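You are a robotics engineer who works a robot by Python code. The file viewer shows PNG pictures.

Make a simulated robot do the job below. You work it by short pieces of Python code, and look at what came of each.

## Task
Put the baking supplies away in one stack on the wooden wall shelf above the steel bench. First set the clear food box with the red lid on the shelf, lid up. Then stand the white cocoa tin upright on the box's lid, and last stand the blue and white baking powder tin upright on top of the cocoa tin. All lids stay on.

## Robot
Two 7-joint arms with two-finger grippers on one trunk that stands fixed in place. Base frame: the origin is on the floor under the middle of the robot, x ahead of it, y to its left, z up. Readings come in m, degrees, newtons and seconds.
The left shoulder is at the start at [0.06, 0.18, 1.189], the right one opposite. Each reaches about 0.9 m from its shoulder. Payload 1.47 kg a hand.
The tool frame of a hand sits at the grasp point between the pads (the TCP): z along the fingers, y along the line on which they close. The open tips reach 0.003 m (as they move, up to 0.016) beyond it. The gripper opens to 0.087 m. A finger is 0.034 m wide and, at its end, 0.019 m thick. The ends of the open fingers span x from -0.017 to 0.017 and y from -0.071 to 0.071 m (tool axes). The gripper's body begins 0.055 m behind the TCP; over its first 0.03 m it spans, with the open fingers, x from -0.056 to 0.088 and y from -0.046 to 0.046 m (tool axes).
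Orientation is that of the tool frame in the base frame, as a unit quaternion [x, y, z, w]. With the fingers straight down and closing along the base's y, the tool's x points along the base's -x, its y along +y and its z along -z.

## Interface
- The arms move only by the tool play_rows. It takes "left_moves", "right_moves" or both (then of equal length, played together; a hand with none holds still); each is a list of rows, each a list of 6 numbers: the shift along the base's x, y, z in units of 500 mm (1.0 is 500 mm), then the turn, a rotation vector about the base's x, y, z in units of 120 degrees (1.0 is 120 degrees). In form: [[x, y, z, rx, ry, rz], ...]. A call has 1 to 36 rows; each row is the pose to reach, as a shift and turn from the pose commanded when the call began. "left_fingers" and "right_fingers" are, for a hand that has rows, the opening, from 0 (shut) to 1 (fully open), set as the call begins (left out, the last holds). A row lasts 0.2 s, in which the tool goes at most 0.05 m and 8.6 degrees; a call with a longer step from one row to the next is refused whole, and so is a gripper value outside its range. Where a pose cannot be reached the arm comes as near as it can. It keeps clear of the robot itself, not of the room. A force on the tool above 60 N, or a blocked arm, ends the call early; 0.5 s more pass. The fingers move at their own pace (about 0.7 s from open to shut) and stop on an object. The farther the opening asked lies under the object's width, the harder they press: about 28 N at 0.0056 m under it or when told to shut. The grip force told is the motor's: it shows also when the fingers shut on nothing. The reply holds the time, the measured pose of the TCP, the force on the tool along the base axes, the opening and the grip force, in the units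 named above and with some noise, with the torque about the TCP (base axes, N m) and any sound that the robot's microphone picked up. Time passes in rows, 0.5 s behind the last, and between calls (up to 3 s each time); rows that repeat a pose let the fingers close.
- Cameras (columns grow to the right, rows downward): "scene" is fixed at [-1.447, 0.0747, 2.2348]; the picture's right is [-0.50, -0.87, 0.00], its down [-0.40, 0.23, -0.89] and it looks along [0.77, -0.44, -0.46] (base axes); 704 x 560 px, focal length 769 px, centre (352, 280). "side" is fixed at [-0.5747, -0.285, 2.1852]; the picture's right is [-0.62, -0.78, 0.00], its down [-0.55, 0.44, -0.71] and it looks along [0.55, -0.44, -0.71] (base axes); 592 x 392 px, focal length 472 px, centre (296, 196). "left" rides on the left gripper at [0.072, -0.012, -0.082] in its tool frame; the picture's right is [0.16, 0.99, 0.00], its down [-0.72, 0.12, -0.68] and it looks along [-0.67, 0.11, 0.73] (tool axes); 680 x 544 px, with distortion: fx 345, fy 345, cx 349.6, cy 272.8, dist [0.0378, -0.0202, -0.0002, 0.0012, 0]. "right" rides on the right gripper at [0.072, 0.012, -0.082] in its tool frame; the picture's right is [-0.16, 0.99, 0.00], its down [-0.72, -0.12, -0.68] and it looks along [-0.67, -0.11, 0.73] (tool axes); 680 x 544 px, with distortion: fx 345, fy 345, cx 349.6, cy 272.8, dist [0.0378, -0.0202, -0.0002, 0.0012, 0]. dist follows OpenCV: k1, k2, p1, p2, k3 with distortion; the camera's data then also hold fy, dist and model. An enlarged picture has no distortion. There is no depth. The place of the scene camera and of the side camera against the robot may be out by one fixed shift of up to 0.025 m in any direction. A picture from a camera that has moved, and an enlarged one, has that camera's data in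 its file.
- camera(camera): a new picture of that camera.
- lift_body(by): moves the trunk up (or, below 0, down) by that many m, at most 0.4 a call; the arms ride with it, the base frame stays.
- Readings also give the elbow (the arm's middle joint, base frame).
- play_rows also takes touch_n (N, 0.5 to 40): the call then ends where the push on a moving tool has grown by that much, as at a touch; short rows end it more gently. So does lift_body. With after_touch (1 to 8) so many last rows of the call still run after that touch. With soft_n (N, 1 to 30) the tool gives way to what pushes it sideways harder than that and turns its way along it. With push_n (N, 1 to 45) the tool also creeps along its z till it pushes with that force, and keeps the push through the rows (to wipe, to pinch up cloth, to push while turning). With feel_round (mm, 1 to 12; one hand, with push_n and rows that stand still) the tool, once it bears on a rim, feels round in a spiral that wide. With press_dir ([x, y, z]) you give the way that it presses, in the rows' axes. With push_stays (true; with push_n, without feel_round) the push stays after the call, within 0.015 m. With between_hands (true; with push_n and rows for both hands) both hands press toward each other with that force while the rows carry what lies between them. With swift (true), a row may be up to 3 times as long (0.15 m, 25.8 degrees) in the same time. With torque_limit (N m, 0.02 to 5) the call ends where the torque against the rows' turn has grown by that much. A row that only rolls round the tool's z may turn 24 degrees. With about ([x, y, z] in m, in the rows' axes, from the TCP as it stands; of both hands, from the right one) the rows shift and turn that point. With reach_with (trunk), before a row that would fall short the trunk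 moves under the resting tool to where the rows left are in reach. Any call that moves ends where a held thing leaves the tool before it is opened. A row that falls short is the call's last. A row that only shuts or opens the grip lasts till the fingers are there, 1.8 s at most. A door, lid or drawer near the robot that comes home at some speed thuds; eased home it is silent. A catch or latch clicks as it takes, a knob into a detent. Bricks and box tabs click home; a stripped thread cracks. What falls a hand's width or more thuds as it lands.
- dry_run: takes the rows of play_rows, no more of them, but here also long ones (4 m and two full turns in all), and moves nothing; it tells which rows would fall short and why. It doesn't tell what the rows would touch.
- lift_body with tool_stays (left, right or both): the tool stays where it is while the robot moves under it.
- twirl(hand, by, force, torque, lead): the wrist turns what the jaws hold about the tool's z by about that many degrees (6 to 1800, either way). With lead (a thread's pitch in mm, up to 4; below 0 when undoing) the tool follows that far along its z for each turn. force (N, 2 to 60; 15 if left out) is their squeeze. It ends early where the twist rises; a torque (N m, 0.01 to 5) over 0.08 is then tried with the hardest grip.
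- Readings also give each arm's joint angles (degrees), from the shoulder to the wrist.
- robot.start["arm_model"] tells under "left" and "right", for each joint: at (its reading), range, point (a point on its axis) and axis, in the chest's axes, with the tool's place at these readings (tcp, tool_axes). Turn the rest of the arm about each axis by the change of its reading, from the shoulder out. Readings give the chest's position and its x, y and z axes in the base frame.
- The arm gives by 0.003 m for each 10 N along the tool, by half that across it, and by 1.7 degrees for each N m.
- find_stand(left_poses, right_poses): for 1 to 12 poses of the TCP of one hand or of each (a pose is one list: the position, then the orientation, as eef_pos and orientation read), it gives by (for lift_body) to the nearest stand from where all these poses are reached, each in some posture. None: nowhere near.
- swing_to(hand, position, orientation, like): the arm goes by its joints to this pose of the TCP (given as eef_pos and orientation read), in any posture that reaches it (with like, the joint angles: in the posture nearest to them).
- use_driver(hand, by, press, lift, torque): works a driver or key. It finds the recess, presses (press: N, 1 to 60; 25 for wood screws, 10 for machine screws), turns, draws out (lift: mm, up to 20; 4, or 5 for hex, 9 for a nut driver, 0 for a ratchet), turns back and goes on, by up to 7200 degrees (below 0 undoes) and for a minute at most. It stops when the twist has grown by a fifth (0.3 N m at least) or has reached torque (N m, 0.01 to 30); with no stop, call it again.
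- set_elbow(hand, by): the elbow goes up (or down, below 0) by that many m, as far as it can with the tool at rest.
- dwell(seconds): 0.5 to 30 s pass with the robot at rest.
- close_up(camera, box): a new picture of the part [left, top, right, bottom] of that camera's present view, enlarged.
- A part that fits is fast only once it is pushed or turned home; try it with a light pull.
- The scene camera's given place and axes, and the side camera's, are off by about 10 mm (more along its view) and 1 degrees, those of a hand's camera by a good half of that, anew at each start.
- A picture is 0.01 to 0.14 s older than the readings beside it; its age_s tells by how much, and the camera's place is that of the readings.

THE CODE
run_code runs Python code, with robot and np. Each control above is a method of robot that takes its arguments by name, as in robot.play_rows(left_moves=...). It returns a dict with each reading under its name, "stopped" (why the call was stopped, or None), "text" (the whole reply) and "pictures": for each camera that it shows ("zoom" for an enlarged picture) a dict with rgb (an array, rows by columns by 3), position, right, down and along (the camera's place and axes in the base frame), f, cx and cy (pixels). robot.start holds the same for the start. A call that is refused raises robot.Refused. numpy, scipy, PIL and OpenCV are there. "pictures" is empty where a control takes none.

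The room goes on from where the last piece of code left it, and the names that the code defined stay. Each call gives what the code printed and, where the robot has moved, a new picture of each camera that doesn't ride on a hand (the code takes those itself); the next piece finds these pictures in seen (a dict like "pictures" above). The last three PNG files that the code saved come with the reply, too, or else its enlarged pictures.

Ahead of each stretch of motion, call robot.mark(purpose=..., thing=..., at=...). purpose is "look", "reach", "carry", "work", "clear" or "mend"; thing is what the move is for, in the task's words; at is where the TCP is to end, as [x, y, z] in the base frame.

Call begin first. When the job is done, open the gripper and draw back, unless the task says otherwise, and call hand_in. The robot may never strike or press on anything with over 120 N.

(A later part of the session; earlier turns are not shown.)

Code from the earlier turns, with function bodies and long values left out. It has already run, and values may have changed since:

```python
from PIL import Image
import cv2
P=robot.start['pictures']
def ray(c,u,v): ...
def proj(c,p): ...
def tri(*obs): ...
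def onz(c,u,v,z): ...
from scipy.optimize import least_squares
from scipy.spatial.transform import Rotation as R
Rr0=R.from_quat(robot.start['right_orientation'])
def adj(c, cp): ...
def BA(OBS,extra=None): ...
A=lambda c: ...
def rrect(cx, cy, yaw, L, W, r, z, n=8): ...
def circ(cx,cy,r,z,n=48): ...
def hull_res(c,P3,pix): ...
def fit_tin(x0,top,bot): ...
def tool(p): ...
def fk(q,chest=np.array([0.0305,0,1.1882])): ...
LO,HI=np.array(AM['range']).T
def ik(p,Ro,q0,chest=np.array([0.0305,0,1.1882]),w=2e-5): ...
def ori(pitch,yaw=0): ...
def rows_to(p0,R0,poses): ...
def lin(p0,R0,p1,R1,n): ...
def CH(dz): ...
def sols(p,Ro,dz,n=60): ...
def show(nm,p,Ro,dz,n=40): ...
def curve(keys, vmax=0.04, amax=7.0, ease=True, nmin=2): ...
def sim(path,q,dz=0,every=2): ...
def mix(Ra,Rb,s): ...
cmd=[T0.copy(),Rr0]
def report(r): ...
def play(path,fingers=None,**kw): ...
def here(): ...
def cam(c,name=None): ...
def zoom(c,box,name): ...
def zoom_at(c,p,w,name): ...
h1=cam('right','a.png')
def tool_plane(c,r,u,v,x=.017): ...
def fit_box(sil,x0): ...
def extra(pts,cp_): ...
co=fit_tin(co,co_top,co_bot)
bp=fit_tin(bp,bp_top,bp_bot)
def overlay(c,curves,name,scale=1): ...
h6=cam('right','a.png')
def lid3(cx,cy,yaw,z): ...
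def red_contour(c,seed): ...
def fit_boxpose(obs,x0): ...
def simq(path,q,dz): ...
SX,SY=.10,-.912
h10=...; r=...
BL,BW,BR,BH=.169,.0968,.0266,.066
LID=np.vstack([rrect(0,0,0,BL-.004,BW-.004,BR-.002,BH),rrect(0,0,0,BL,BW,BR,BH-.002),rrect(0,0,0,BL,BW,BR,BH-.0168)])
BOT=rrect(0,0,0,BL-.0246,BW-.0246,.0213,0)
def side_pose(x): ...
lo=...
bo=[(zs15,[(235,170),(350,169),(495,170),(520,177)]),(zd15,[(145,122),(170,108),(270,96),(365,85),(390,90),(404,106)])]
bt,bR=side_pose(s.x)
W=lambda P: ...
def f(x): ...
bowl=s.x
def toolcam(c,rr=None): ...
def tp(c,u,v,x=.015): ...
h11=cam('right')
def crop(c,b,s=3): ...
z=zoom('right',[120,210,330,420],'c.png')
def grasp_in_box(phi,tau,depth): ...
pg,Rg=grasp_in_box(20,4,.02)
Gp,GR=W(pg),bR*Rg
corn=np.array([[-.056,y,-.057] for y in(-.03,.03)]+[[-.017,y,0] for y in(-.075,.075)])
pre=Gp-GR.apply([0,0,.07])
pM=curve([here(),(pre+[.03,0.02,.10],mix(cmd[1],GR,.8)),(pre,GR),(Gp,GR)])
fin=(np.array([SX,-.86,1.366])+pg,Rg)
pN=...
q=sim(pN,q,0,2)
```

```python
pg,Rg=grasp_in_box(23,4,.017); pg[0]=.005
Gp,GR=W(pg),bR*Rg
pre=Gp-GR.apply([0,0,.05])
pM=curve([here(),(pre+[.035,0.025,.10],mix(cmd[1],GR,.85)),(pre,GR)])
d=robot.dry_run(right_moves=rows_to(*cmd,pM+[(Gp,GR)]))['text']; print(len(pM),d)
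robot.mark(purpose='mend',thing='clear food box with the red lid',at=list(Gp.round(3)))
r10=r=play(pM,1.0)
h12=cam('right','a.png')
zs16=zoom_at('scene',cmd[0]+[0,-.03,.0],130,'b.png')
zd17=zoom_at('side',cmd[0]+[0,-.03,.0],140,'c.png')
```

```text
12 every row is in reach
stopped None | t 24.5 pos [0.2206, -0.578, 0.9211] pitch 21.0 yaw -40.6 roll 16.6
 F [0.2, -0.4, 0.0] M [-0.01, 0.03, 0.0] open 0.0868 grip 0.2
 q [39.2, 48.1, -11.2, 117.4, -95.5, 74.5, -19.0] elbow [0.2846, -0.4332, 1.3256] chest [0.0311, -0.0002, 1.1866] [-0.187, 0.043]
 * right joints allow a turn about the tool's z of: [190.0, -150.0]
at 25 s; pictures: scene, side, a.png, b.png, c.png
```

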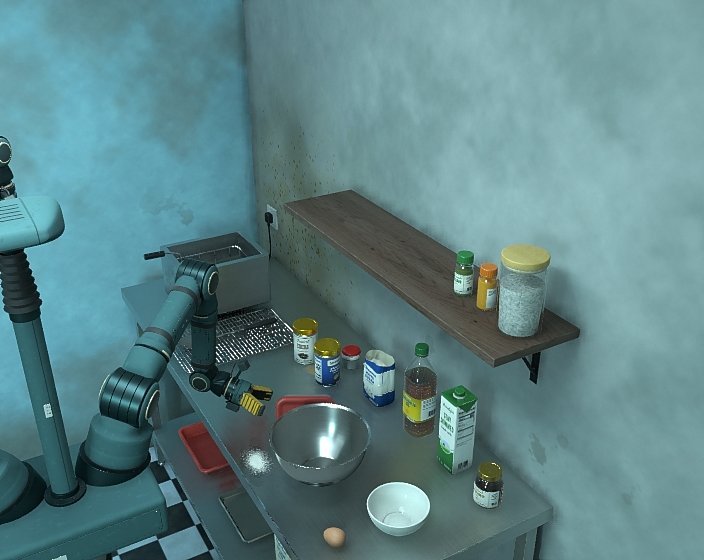

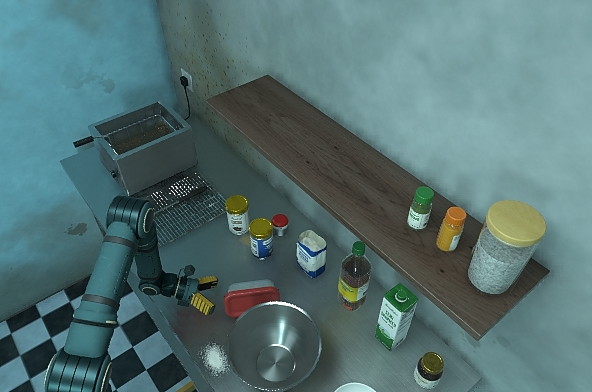

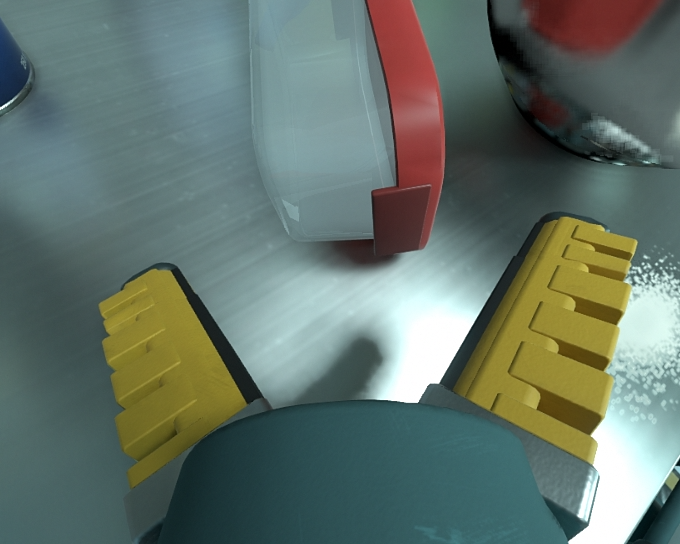

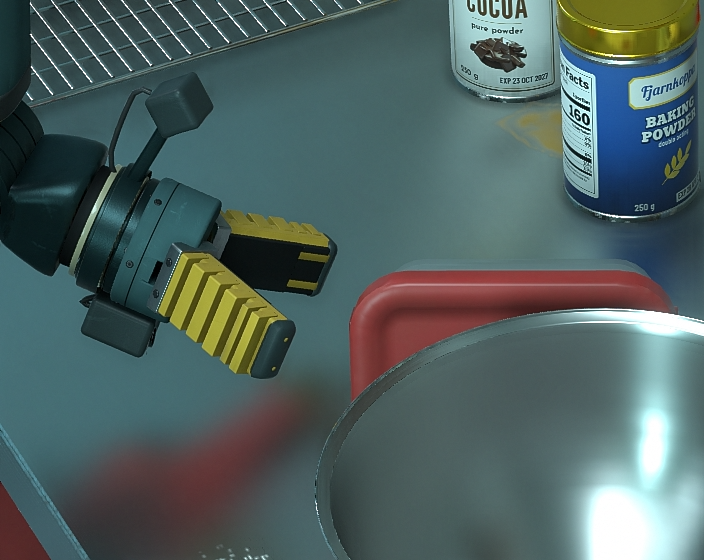

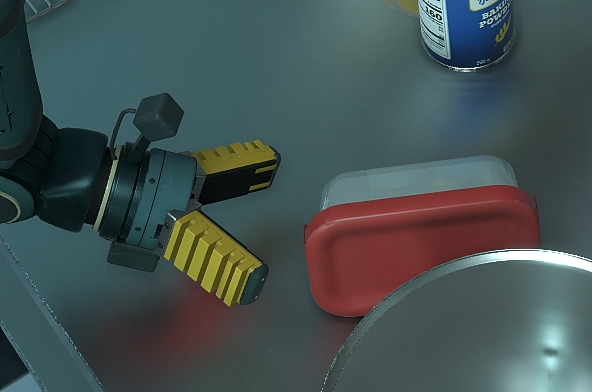

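```python
h12=cam('right')
tabpix=[(420,251),(431,185),(372,191),(375,256)]  # TAB order: (-x,top),(+x,top),(+x,low),(-x,low)
TABn=np.array([[-.0245,.0862,.061],[.0245,.0862,.061],[.0245,.0862,.040],[-.0245,.0862,.040]])
lo2=lo+[(h12,[(412,0),(430,50),(441,95),(445,150),(440,200)])]
bo2=bo+[(h12,[(249,10),(249,70),(252,130),(262,180),(288,237)])]
def f(x):
    t,Rb_=side_pose(x); dh=[0,0,x[5]]; L=Rb_.apply(LID+dh)+t; B=Rb_.apply(BOT)+t
    return np.concatenate([hull_res(A(c),L,p) for c,p in lo2]+[hull_res(A(c),B,p) for c,p in bo2]+[(proj(A(h12),Rb_.apply(TABn+dh)+t)-tabpix).ravel()]+[[(L[:,2].min()-.857)/.002,(B[:,2].min()-.857)/.002]])
s=least_squares(f,[.19,-.68,.89,np.radians(-30),np.radians(77),0],x_scale=.01); print(s.x[:3].round(4),np.degrees(s.x[3:5]).round(1),s.x[5],s.fun.round(1))
bt,bR=side_pose(s.x); dh=np.array([0,0,s.x[5]])
overlay(h12,[W(LID[:32]+dh),W(LID[64:]+dh),W(BOT),W(TABn+dh)],'a.png')
print(Gp,W(pg+dh/2),np.degrees((bR*Rg*GR.inv()).magnitude()))
```

```text
[ 0.1821 -0.6866  0.8913] [-30.2  75.4] 0.0009756582263012377 [ 2.2  0.1 -1.4 -1.3  1.3  1.2  1.1 -1.6 -1.6 -1.3  0.9  1.9  1.7  2.1  3.3  3.9  3.2  0.2 -0.8 -1.9 -0.7  1.2  2.   0.6  1.   3.5 -1.4 -1.4 -2.1 -0.8 -1.
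  0.6  0.3  0.1  1.   2.2 -0.9  0.1 -0.9  0.9  2.7 -0.3 -4.1 -0.1 -2.8  1.   1.3  2.2 -2.1  0.1 -0.3]
[ 0.18954792 -0.61327466  0.90399233] [ 0.18910106 -0.61256398  0.90464016] 0.44779089354564633
at 25 s; pictures: a.png
```

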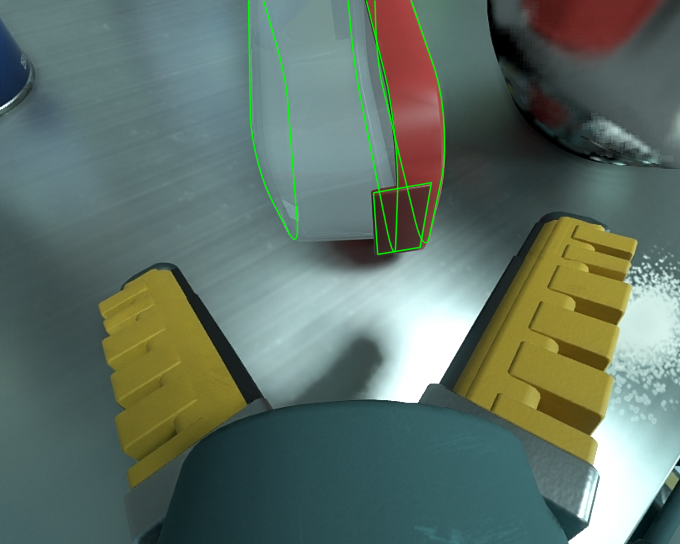

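```python
pg,Rg=grasp_in_box(23,4,.019); pg[0]=.004; pg[2]+=.0008
Gp,GR=W(pg),bR*Rg
robot.mark(purpose='mend',thing='clear food box with the red lid',at=list(Gp.round(3)))
r=play(lin(*here(),Gp,GR,5),touch_n=4)
h13=cam('right','a.png')
if not r['stopped']:
    r11=r=play([here()]*3,.45)
    h14=cam('right','a.png')
zs17=zoom_at('scene',cmd[0]+[0,-.01,.0],110,'b.png')
zd18=zoom_at('side',cmd[0]+[0,-.01,.0],110,'c.png')
```

```text
stopped None | t 27.1 pos [0.1871, -0.6141, 0.9037] pitch 21.2 yaw -40.4 roll 16.1
 F [0.4, 1.5, -0.3] M [0.03, -0.02, -0.03] open 0.0868 grip 0.1
 q [43.5, 49.6, -14.3, 115.1, -101.0, 70.2, -18.0] elbow [0.2698, -0.4504, 1.3116] chest [0.031, -0.0002, 1.1866] [-0.187, 0.043]
 * right joints allow a turn about the tool's z of: [190.0, -150.0]
stopped None | t 32.6 pos [0.1871, -0.6143, 0.9034] pitch 21.3 yaw -40.3 roll 16.1
 F [0.4, 0.0, -0.3] M [-0.02, -0.06, 0.04] open 0.0725 grip 22.9
 q [43.5, 49.7, -14.3, 115.1, -101.0, 70.2, -17.9] elbow [0.271, -0.4515, 1.3089] chest [0.031, -0.0002, 1.1866] [-0.187, 0.043]
 * right joints allow a turn about the tool's z of: [190.0, -150.0]
at 33 s; pictures: scene, side, a.png, b.png, c.png
```

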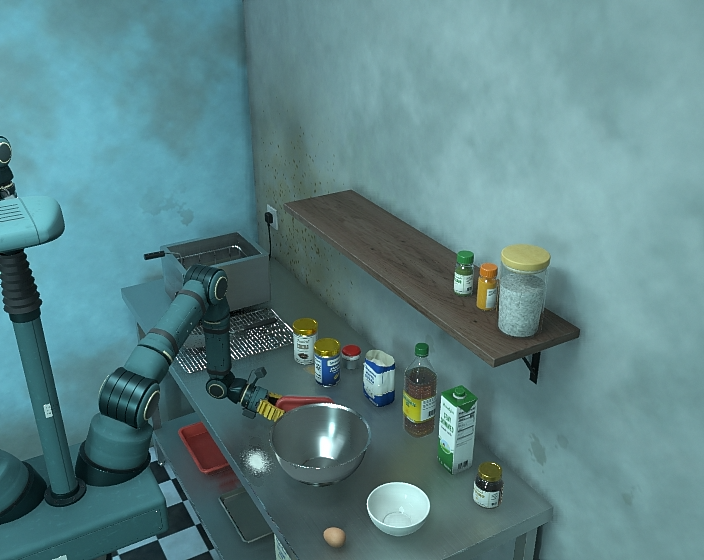

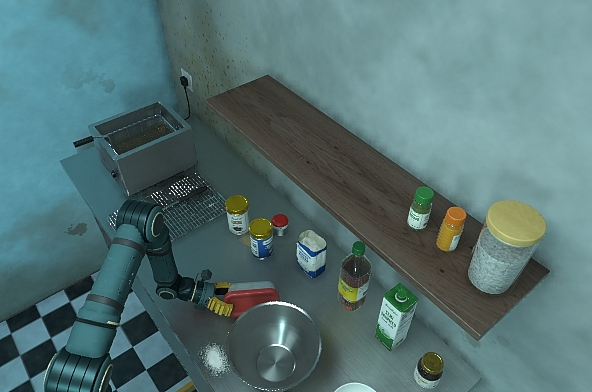

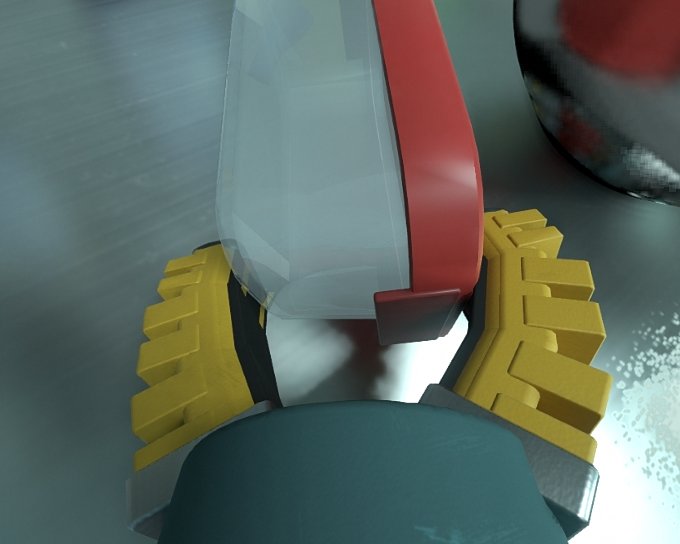

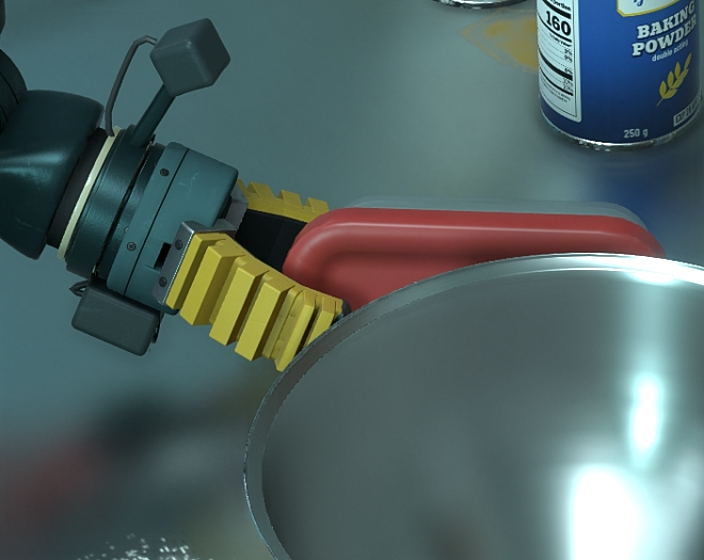

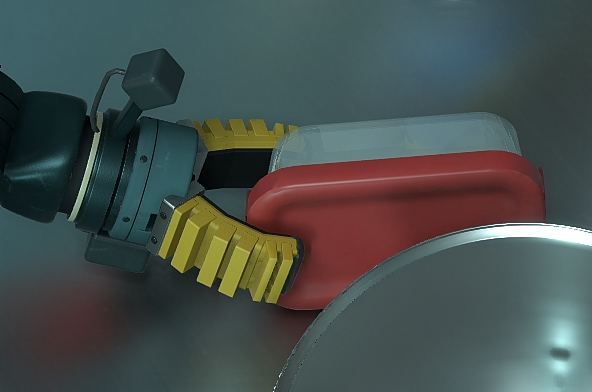

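```python
h15=cam('right')
Image.fromarray(np.hstack([crop(c,[130,150,620,420],1) for c in (h13,h14,h15)])).save('a.png')
zr14=zoom('right',[150,170,400,370],'b.png')
zr15=zoom('right',[360,170,610,370],'c.png')
def track(a,b,pts_):
    ga,gb=[cv2.cvtColor(c['rgb'],cv2.COLOR_RGB2GRAY) for c in(a,b)]
    p0=np.array(pts_,np.float32).reshape(-1,1,2);p1,st,e=cv2.calcOpticalFlowPyrLK(ga,gb,p0,None,winSize=(15,15),maxLevel=2)
    return (p1-p0)[:,0].round(1).tolist()
print(track(h14,h15,[(375,292),(460,290),(380,343),(545,220),(165,270)]))
```

```text
[[0.0, -0.0], [0.0, -0.0], [0.0, 0.10000000149011612], [-0.10000000149011612, 0.0], [0.20000000298023224, -0.10000000149011612]]
at 36 s; pictures: a.png, b.png, c.png
```

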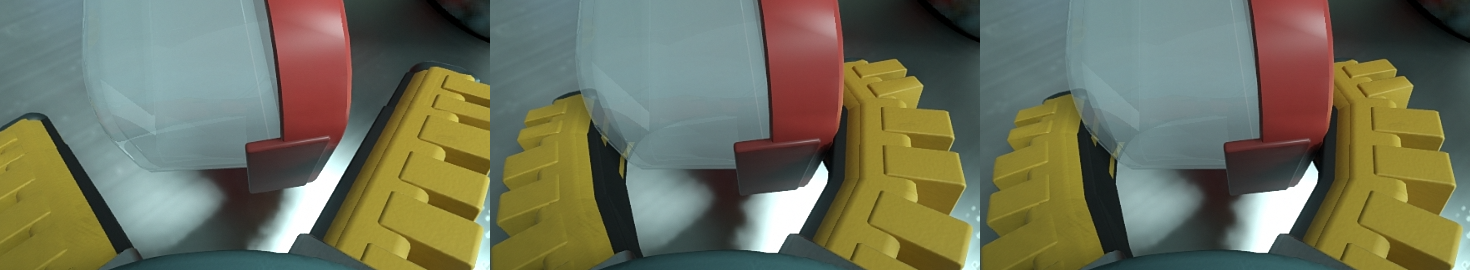

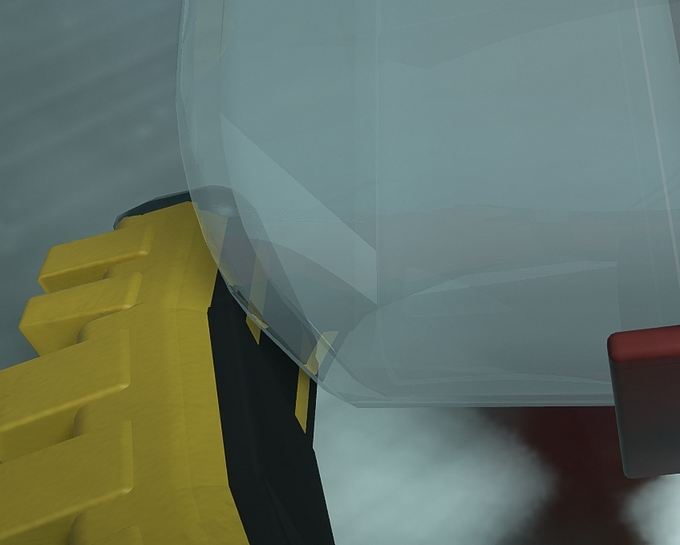

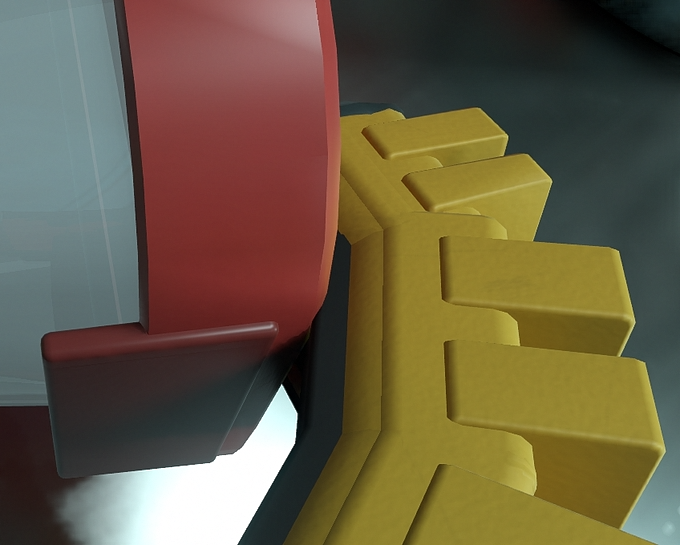

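```python
LIDh=LID+dh; TABh=TABn+dh
def fit6(t0,R0,lo,bo,tabs):
    def f(x):
        t=t0+x[:3];Rb_=R.from_rotvec(x[3:])*R0; L=Rb_.apply(LIDh)+t; B=Rb_.apply(BOT)+t
        return np.concatenate([hull_res(A(c),L,p) for c,p in lo]+[hull_res(A(c),B,p) for c,p in bo]+[(proj(A(c),Rb_.apply(TABh)+t)-p).ravel() for c,p in tabs])
    s=least_squares(f,np.zeros(6),x_scale=.01,loss='soft_l1'); t=t0+s.x[:3];Rb_=R.from_rotvec(s.x[3:])*R0
    print('box',t.round(4),'euler xyz',Rb_.as_euler('xyz',degrees=True).round(1),'res',np.median(np.abs(s.fun)).round(1),np.abs(s.fun).max().round(1)); return t,Rb_
bt2,bR2=fit6(bt,bR,[(h15,[(434,0),(460,80),(478,150),(484,230)]),(zd18,[(270,171),(300,164),(400,157),(500,151),(528,160),(544,200),(300,310)]),(zs17,[(340,208),(450,211),(600,217),(640,226)])],[(h15,[(233,5),(224,100),(216,200),(222,235)]),(zd18,[(300,124),(400,117),(490,113),(512,125)])],[(h15,[(439,338),(461,289),(374,293),(380,345)])])
RB_T=cmd[1].inv()*bR2; tB_T=cmd[1].inv().apply(bt2-cmd[0])
Rlev=RB_T.inv()
print('tool axes when level',Rlev.as_matrix().T.round(2),'TCP in box',(-Rlev.apply(tB_T)).round(4))
pN=curve([here(),(cmd[0]+[.025,.008,.035],mix(cmd[1],Rlev,.15)),([.255,-.58,.965],Rlev)],vmax=.02,amax=7)
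HULL=np.vstack([LIDh,BOT])
for p,Ro in pN[::2]:
    Wp=Ro.apply(RB_T.apply(HULL)+tB_T)+p
    gp=Ro.apply(np.array([[-.056,y,-.057] for y in(-.03,.03)]+[[x,-.06,0] for x in(-.017,.017)]+[[.088,0,-.1]]))+p
    print(p.round(3),'box minz',Wp[:,2].min().round(3),'grip minz',gp[:,2].min().round(3),'bowl',(np.linalg.norm(Wp[:,:2]-bowl[:2],axis=1).min()-bowl[2]).round(3),'bp',(np.linalg.norm(Wp[:,:2]-bp[:2],axis=1).min()-.04).round(3),'miny',Wp[:,1].min().round(3))
d=robot.dry_run(right_moves=rows_to(*cmd,pN))['text']; print(len(pN),d)
if 'every row' in d:
    robot.mark(purpose='mend',thing='clear food box with the red lid',at=[.255,-.58,.965])
    r12=r=play(pN)
    h16=cam('right','a.png')
    zs18=zoom_at('scene',cmd[0]+[0,-.03,.0],120,'b.png')
    zd19=zoom_at('side',cmd[0]+[0,-.03,.0],130,'c.png')
    print(track(h15,h16,[(375,292),(460,290),(545,220),(165,270)]))
```

```text
box [ 0.1769 -0.6863  0.8926] euler xyz [  1.4 -75.3 -34.9] res 1.0 3.8
tool axes when level [[ 0.93 -0.37 -0.02]
 [ 0.02  0.01  1.  ]
 [-0.37 -0.93  0.02]] TCP in box [0.0024 0.0662 0.0328]
[ 0.191 -0.613  0.909] box minz 0.863 grip minz 0.87 bowl 0.029 bp 0.135 miny -0.748
[ 0.208 -0.608  0.934] box minz 0.886 grip minz 0.891 bowl 0.044 bp 0.115 miny -0.745
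[ 0.224 -0.601  0.947] box minz 0.898 grip minz 0.898 bowl 0.06 bp 0.095 miny -0.741
[ 0.236 -0.595  0.955] box minz 0.906 grip minz 0.899 bowl 0.078 bp 0.08 miny -0.737
[ 0.245 -0.59   0.96 ] box minz 0.914 grip minz 0.9 bowl 0.097 bp 0.072 miny -0.735
[ 0.251 -0.585  0.963] box minz 0.921 grip minz 0.901 bowl 0.116 bp 0.066 miny -0.734
[ 0.255 -0.582  0.965] box minz 0.929 grip minz 0.904 bowl 0.123 bp 0.06 miny -0.732
[ 0.255 -0.58   0.965] box minz 0.932 grip minz 0.905 bowl 0.127 bp 0.059 miny -0.731
15 every row is in reach
stopped None | t 41.0 pos [0.2559, -0.58, 0.9655] pitch -0.6 yaw -21.5 roll 88.6
 F [0.5, 0.5, -0.4] M [0.1, 0.01, 0.02] open 0.0719 grip 23.3
 q [26.8, 55.5, -22.8, 120.7, -106.4, 89.7, -83.8] elbow [0.3375, -0.3877, 1.3012] chest [0.0312, -0.0003, 1.1865] [-0.187, 0.043]
 * right joints allow a turn about the tool's z of: [260.0, -90.0]
[[0.0, -5.0], [-53.5, -40.20000076293945], [-101.5999984741211, 206.8000030517578], [74.80000305175781, -20.100000381469727]]
at 42 s; pictures: scene, side, a.png, b.png, c.png
```

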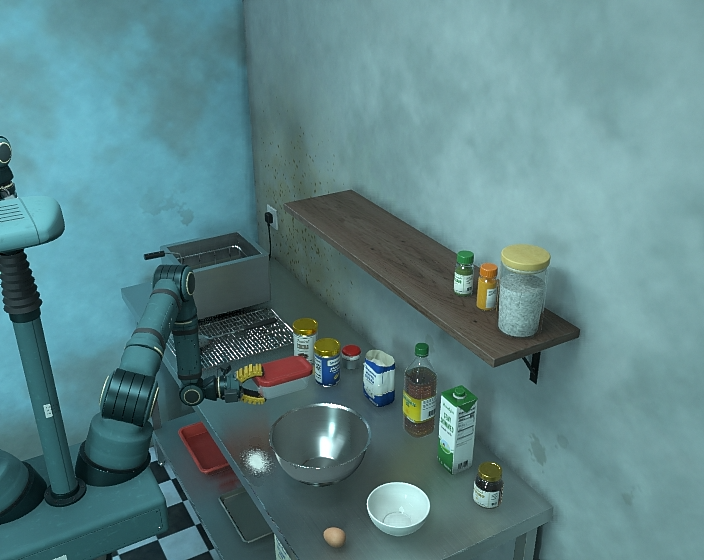

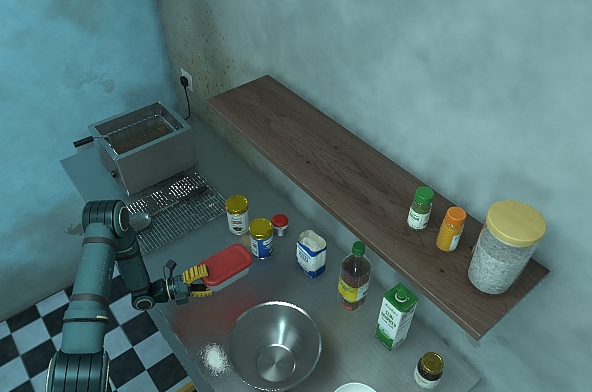

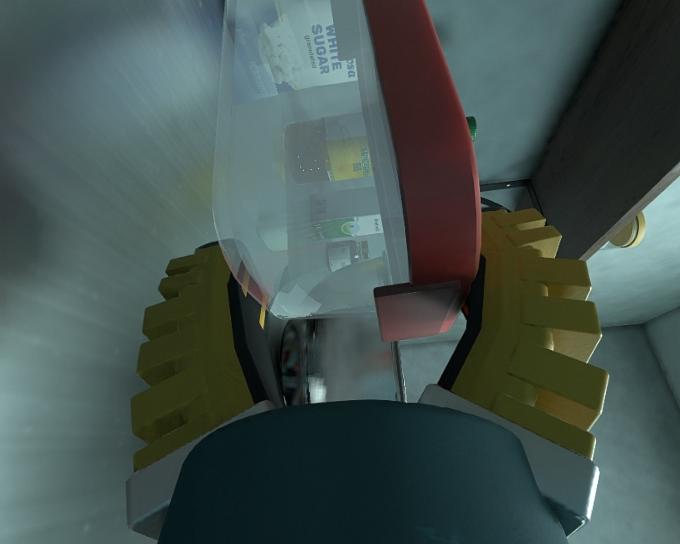

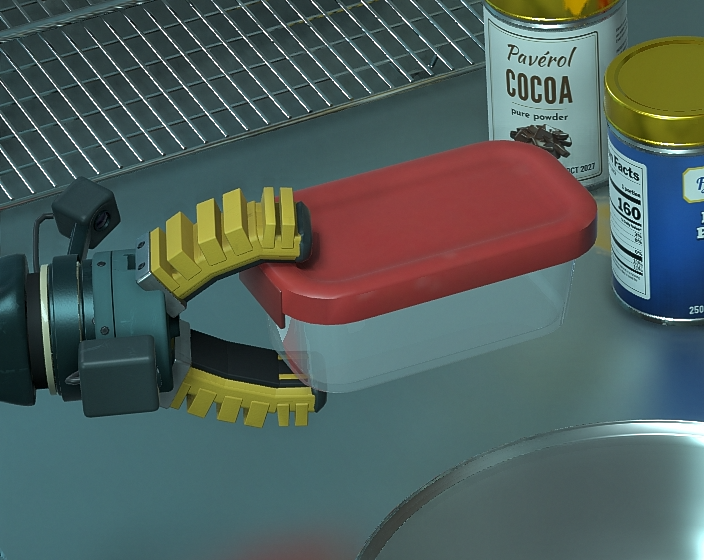

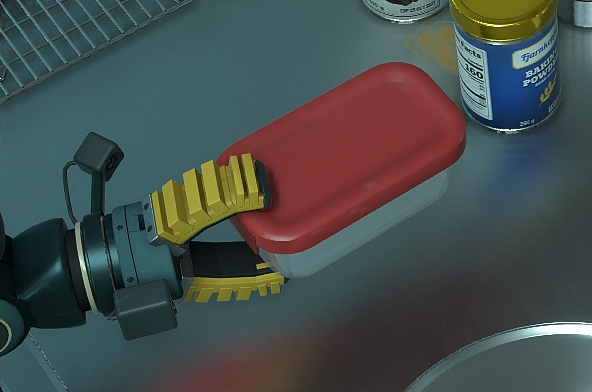

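```python
h17=cam('right')
def track(a,b,pts_,w=9,s=8):
    out=[]
    ga,gb=[cv2.GaussianBlur(c['rgb'].astype(np.float32),(0,0),.8) for c in(a,b)]
    for u,v in pts_:
        T=cv2.resize(ga[v-w:v+w+1,u-w:u+w+1],None,fx=5,fy=5,interpolation=cv2.INTER_CUBIC);I=cv2.resize(gb[v-w-s:v+w+s+1,u-w-s:u+w+s+1],None,fx=5,fy=5,interpolation=cv2.INTER_CUBIC)
        m=cv2.matchTemplate(I,T,cv2.TM_CCOEFF_NORMED);_,mx,_,l=cv2.minMaxLoc(m);out.append((round(l[0]/5-s,1),round(l[1]/5-s,1),round(mx,2)))
    return out
print(track(h16,h17,[(375,288),(460,283),(381,340),(543,215),(168,266)]))
Image.fromarray(crop(h17,[180,150,520,380],3)).save('a.png')
rp=np.array(r12['right_eef_pos']);rR=R.from_quat(r12['right_orientation'])
bt3,bR3=fit6(rR.apply(tB_T)+rp,rR*RB_T,[(h17,[(425,0),(455,85),(474,155),(481,225)]),(zd19,[(250,127),(320,91),(375,65),(395,62),(430,77),(462,120),(463,155),(400,197),(300,249),(275,254)]),(zs18,[(330,179),(420,156),(500,140),(545,152),(590,196),(596,235),(570,261),(450,296),(330,325)])],[(h17,[(225,5),(217,100),(212,200),(218,238)]),(zd19,[(295,278),(350,252),(430,206)]),(zs18,[(330,393),(440,366),(540,335)])],[(h17,[(440,333),(463,281),(374,288),(381,341)])])
RB_T=rR.inv()*bR3; tB_T=rR.inv().apply(bt3-rp); Rlev=RB_T.inv()
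print('tool axes when level',Rlev.as_matrix().T.round(2),'TCP in box',(-Rlev.apply(tB_T)).round(4))
overlay(zs18,[bR3.apply(LIDh[:32])+bt3,bR3.apply(BOT)+bt3],'b.png')
q_,e=tri((A(zs18),326,398),(A(zd19),289,279)); print('lower tip corner in box',bR3.inv().apply(q_-bt3).round(4),e)
```

```text
[(0.0, 0.0, 1.0), (0.0, 0.0, 0.99), (0.2, 0.0, 0.99), (0.0, 0.0, 0.99), (0.0, 0.0, 1.0)]
box [ 0.2518 -0.6443  0.9282] euler xyz [1.4 1.  0.3] res 2.1 8.9
tool axes when level [[ 0.93 -0.37  0.01]
 [ 0.01  0.03  1.  ]
 [-0.37 -0.93  0.03]] TCP in box [0.0037 0.0651 0.0357]
lower tip corner in box [-0.0198  0.0632 -0.0095] [0.0005, 0.0005]
at 44 s; pictures: a.png, b.png
```

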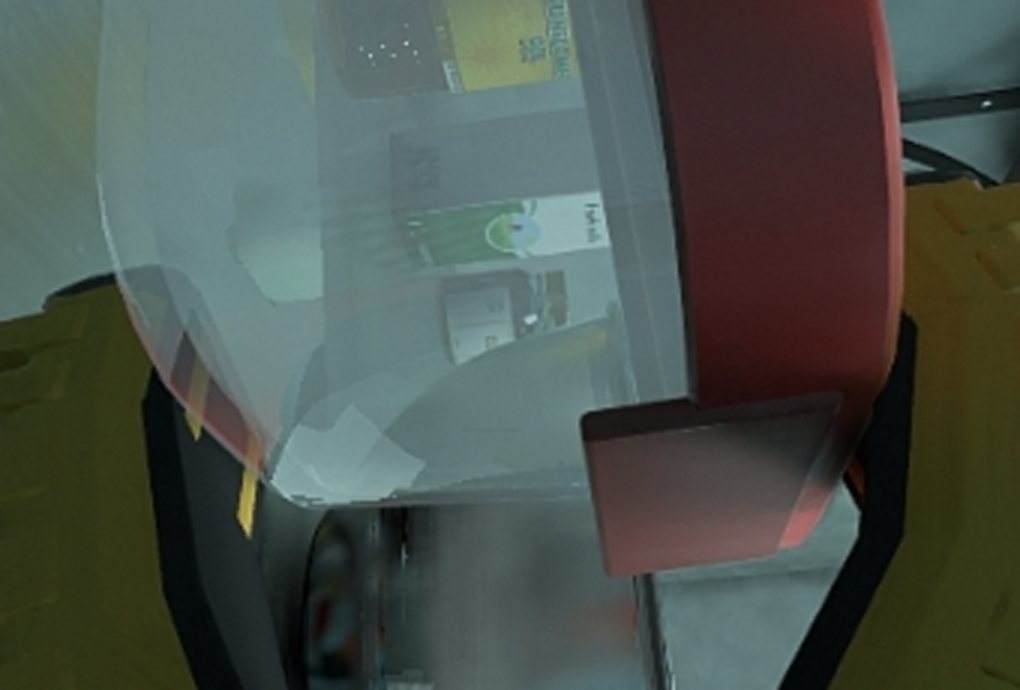

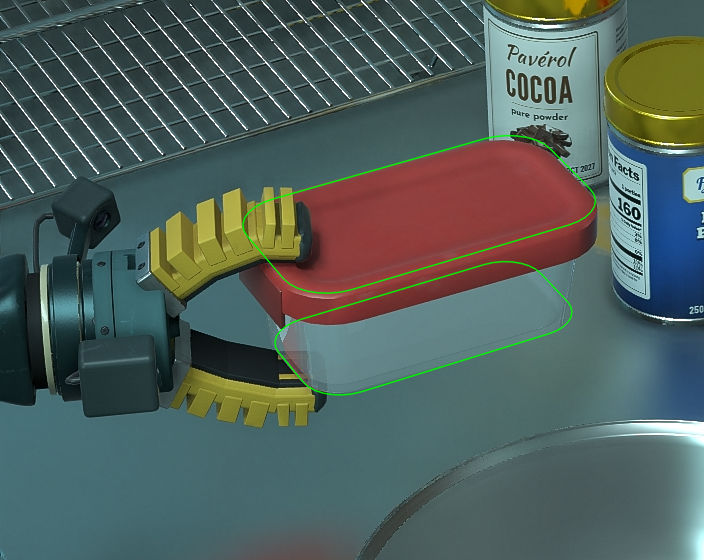

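```python
Rlev=mix(Rlev,cmd[1],.3)
off=-Rlev.apply(tB_T)
pre=np.array([SX,-.843,1.366+.014])+off
pO=curve([here(),([.255,-.59,1.15],Rlev),([.235,-.605,1.35],Rlev),([.19,-.66,1.432],Rlev),(pre+[.015,.035,.012],Rlev),(pre,Rlev)],vmax=.027)
d=robot.dry_run(right_moves=rows_to(*cmd,pO))['text']; print(len(pO),d)
Q,E=simq(pO,np.array(r['right_joint angles']),0); print(Q[-1].round(0),np.minimum(Q-LO,HI-Q).min(0).round(0),np.abs(np.diff(Q,axis=0)).max(0).round(0))
print([(round(float(p[1])-.152,3),round(float(p[2])-.036,3)) for p,_ in pO if -.86<p[1]-.152<-.75])
if 'every row' in d:
    robot.mark(purpose='carry',thing='clear food box with the red lid',at=list((pre+[0,-.006,-.014]).round(3)))
    r13=r=play(pO)
    h18=cam('right','a.png')
    zs19=zoom_at('scene',cmd[0]+[0,-.03,.0],130,'b.png')
    zd20=zoom_at('side',cmd[0]+[0,-.03,.0],170,'c.png')
    print(track(h17,h18,[(375,288),(460,283),(381,340),(543,215),(168,266)]))
```

```text
27 every row is in reach
[  18.   -9.  -46.  104. -127.   57. -148.] [102.  64. 101.  15.  37.  22.  15.] [1. 5. 4. 3. 2. 5. 5.]
[(-0.751, 1.266), (-0.754, 1.292), (-0.758, 1.317), (-0.765, 1.341), (-0.776, 1.363), (-0.79, 1.382), (-0.807, 1.395), (-0.827, 1.396), (-0.845, 1.395)]
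stopped None | t 51.5 pos [0.1028, -0.7775, 1.4183] pitch -1.2 yaw -22.0 roll 88.7
 F [0.1, 0.5, -0.4] M [0.08, -0.04, -0.01] open 0.0719 grip 23.1
 q [17.4, -9.2, -45.9, 104.2, -126.1, 57.5, -149.1] elbow [0.0213, -0.3193, 1.5214] chest [0.0299, -0.0015, 1.1869] [-0.187, 0.043]
 * right joints allow a turn about the tool's z of: [360.0, -20.0]
[(0.0, -0.4, 0.98), (-0.6, 0.2, 0.94), (0.8, 1.6, 0.65), (8.0, -8.0, 0.15), (0.2, -0.2, 1.0)]
at 52 s; pictures: scene, side, a.png, b.png, c.png
```

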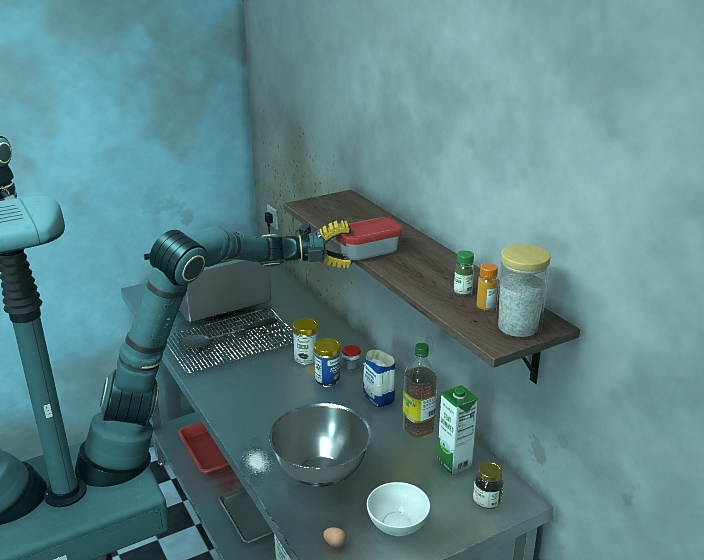

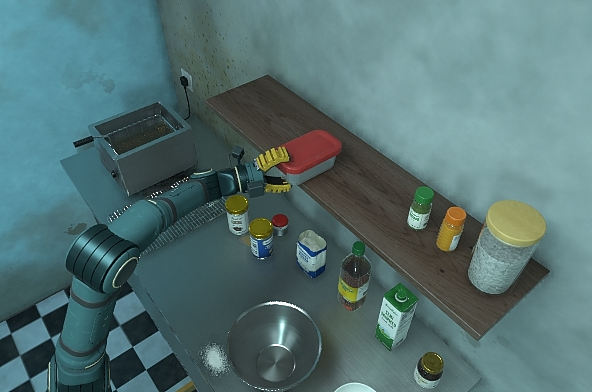

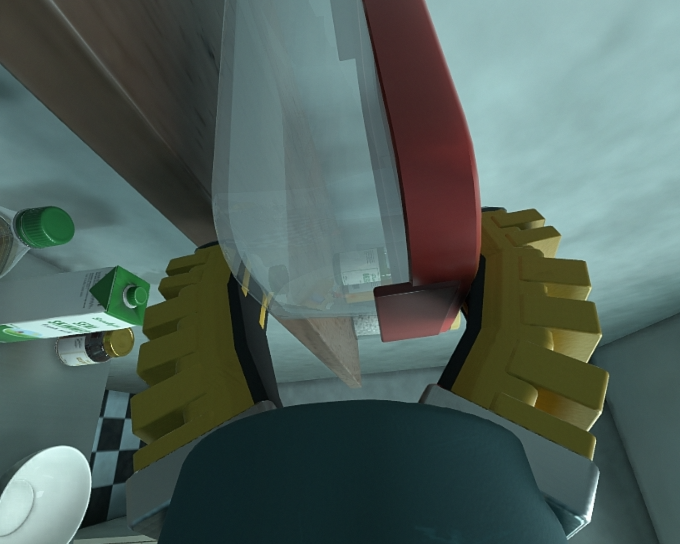

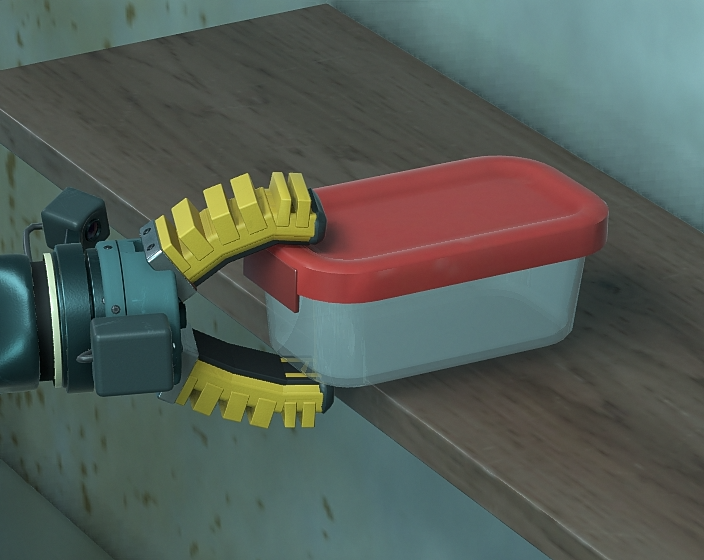

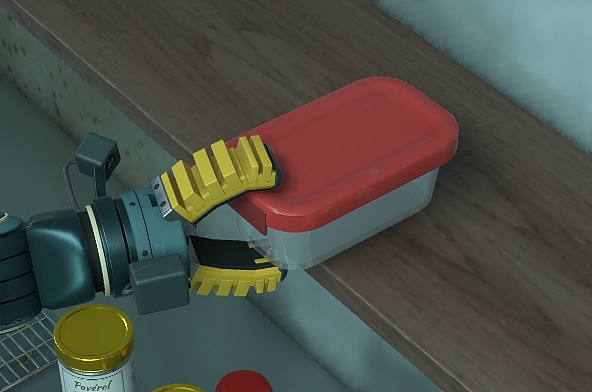

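```python
h18=cam('right')
def line_yz(obs):
    A_=[];b=[]
    for c,u,v in obs:
        o,d=ray(A(c),u,v);n=np.array([d[2],-d[1]]);n/=np.linalg.norm(n);A_.append(n);b.append(n@o[1:])
    x=np.linalg.lstsq(np.array(A_),np.array(b),rcond=None)[0];return x.round(4),(np.array(A_)@x-b).round(4)
print('lower edge',line_yz([(h18,0,62),(h18,195,245),(zs19,360,418),(zs19,542,559),(zd20,320,287),(zd20,443,391)]))
print('upper edge',line_yz([(h18,50,0),(h18,150,119),(zs19,450,441),(zs19,615,559),(zd20,380,314),(zd20,470,390)]))
print('lower tip corner',tri((A(zs19),333,402),(A(zd20),287,272)),'upper',tri((A(zs19),326,228),(A(zd20),280,178)))
rp=np.array(r13['right_eef_pos']);rR=R.from_quat(r13['right_orientation'])
bt4,bR4=fit6(rR.apply(tB_T)+rp,rR*RB_T,[(h18,[(426,0),(455,85),(474,155),(481,225)]),(zd20,[(260,128),(320,96),(355,79),(380,76),(410,85),(455,122),(452,160),(400,186),(320,228),(295,232)]),(zs19,[(340,183),(420,166),(495,156),(550,168),(603,203),(606,240),(585,256),(480,281),(345,303)])],[(h18,[(225,5),(217,100),(212,200),(218,238)]),(zd20,[(300,270),(360,243),(420,212)]),(zs19,[(350,387),(450,367),(550,346)])],[(h18,[(440,333),(463,281),(374,288),(381,341)])])
```

```text
lower edge (array([-0.8146,  1.3391]), array([ 0.0001,  0.0002, -0.0007,  0.0004,  0.0009, -0.0008]))
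upper edge (array([-0.815,  1.363]), array([ 0.0012,  0.    , -0.0002, -0.0019,  0.0008,  0.0001]))
lower tip corner (array([ 0.0911, -0.7879,  1.3645]), [0.0004, 0.0004]) upper (array([ 0.092 , -0.7843,  1.455 ]), [0.0004, 0.0004])
box [ 0.1006 -0.8423  1.3811] euler xyz [ 0.9  0.7 -0.3] res 2.1 6.4
at 54 s; pictures: none, as the robot has not moved
```

```python
Rp=R.from_euler('xy',[-.5,-.5],degrees=True)*cmd[1]
p0=cmd[0].copy()
path=[(p0+[0,-.003,-.004],mix(cmd[1],Rp,.5)),(p0+[0,-.005,-.008],Rp)]+[(p0+[0,-.005,-.008-.002*i],Rp) for i in range(1,8)]
robot.mark(purpose='carry',thing='clear food box with the red lid',at=list((p0+[0,-.005,-.015]).round(3)))
r14=r=play(path,touch_n=2.5)
h19=cam('right','a.png')
zs20=zoom_at('scene',cmd[0]+[0,-.03,.0],130,'b.png')
zd21=zoom_at('side',cmd[0]+[0,-.03,.0],170,'c.png')
```

```text
stopped stopped in row 6 (right hand): the force on the tool changed by as much as was asked; the commanded pose now lies on the row's line, as far along as the tool got | t 55.8 pos [0.1033, -0.7824, 1.4045] pitch -2.2 yaw -22.1 roll 87.7
 F [0.1, 0.8, 1.4] M [-0.15, 0.09, -0.03] open 0.0719 grip 22.8
 q [18.0, -6.8, -47.7, 104.5, -127.9, 57.0, -144.2] elbow [0.0318, -0.3232, 1.5214] chest [0.03, -0.0013, 1.1869] [-0.186, 0.044]
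 * right joints allow a turn about the tool's z of: [360.0, -30.0]
 * stopped in row 6 (right hand): the force on the tool changed by as much as was asked; the commanded pose now lies on the row's line, as far along as the tool got
at 56 s; pictures: scene, side, a.png, b.png, c.png
```

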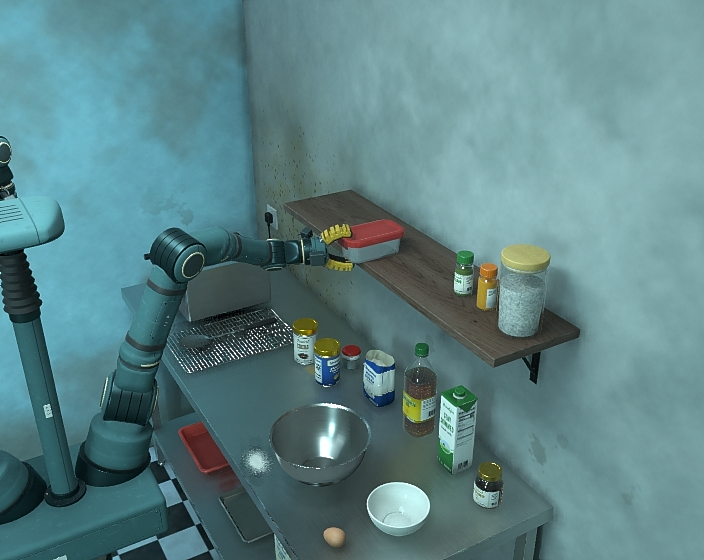

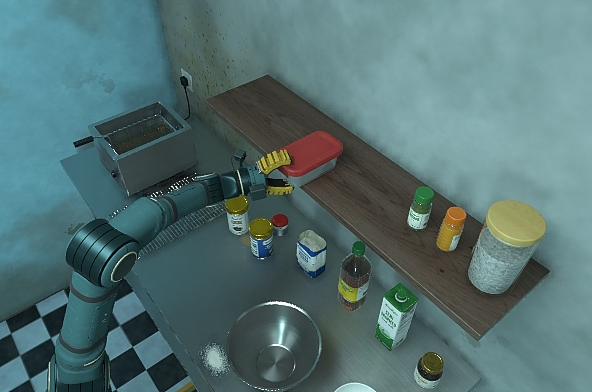

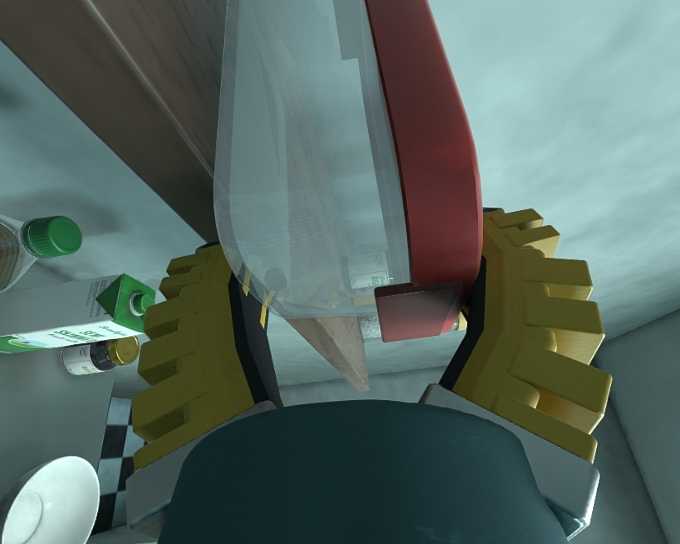

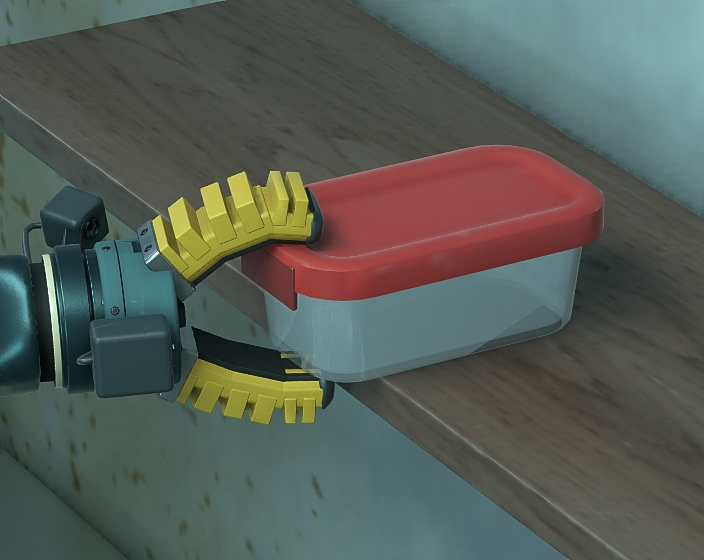

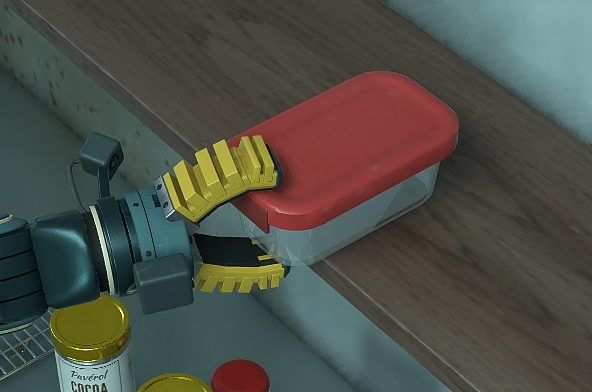

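```python
def ori_v(pitch,yaw): return ori(pitch,yaw)*R.from_euler('z',-90,degrees=True)
Rv=ori_v(0,0); print(Rv.as_matrix().T.round(2))
pb=np.array([SX+.0005,-.735,1.405])
path=[here()]+curve([here(),(cmd[0]+[.002,.022,0],mix(cmd[1],Rv,.25)),(pb,Rv)],vmax=.015,amax=7,ease=False)
d=robot.dry_run(right_moves=rows_to(*cmd,path+lin(pb,Rv,pb+[0,-.08,0],Rv,3)))['text']; print(d)
Q,E=simq(path+lin(pb,Rv,pb+[0,-.08,0],Rv,3),np.array(r['right_joint angles']),0); print(Q.round(0))
if 'every row' in d:
    robot.mark(purpose='clear',thing='clear food box with the red lid',at=list(pb))
    r=play([here()],1.0)
    h20=cam('right','a.png')
    zs21=zoom_at('scene',cmd[0]+[0,-.03,.0],130,'b.png')
    if r['right_opening']>.083:
        r15=r=play(path[1:])
        h20=cam('right','a.png')
        zs21=zoom_at('scene',cmd[0]+[0,-.06,.0],140,'b.png')
        zd22=zoom_at('side',cmd[0]+[0,-.06,.0],180,'c.png')
```

```text
[[ 1.  0.  0.]
 [-0.  0.  1.]
 [ 0. -1.  0.]]
every row is in reach
[[  18.   -7.  -48.  105. -128.   57. -144.]
 [  18.  -11.  -46.  109. -131.   58. -145.]
 [  18.  -17.  -44.  113. -136.   55. -145.]
 [  17.  -22.  -43.  116. -142.   50. -145.]
 [  17.  -27.  -44.  118. -148.   44. -145.]
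 [  13.  -24.  -49.  113. -149.   41. -142.]
 [  10.  -20.  -56.  108. -151.   38. -139.]
 [   4.  -16.  -65.  103. -153.   35. -134.]]
stopped None | t 59.2 pos [0.1034, -0.7823, 1.4043] pitch -1.7 yaw -22.0 roll 88.2
 F [0.0, -0.8, 0.0] M [-0.01, -0.01, 0.02] open 0.0869 grip 0.1
 q [17.9, -7.0, -47.6, 104.4, -127.3, 56.8, -144.7] elbow [0.0319, -0.3252, 1.5212] chest [0.0299, -0.0014, 1.1869] [-0.186, 0.044]
 * right joints allow a turn about the tool's z of: [360.0, -30.0]
stopped None | t 61.2 pos [0.1004, -0.735, 1.406] pitch 0.8 yaw 0.2 roll 89.2
 F [-1.0, -0.9, -0.8] M [0.01, -0.05, -0.01] open 0.0869 grip 0.1
 q [17.6, -27.4, -43.1, 117.8, -146.3, 43.0, -146.2] elbow [-0.0842, -0.2784, 1.5117] chest [0.0296, -0.0013, 1.1869] [-0.186, 0.044]
 * right joints allow a turn about the tool's z of: [360.0, -60.0]
at 61 s; pictures: scene, side, a.png, b.png, c.png
```

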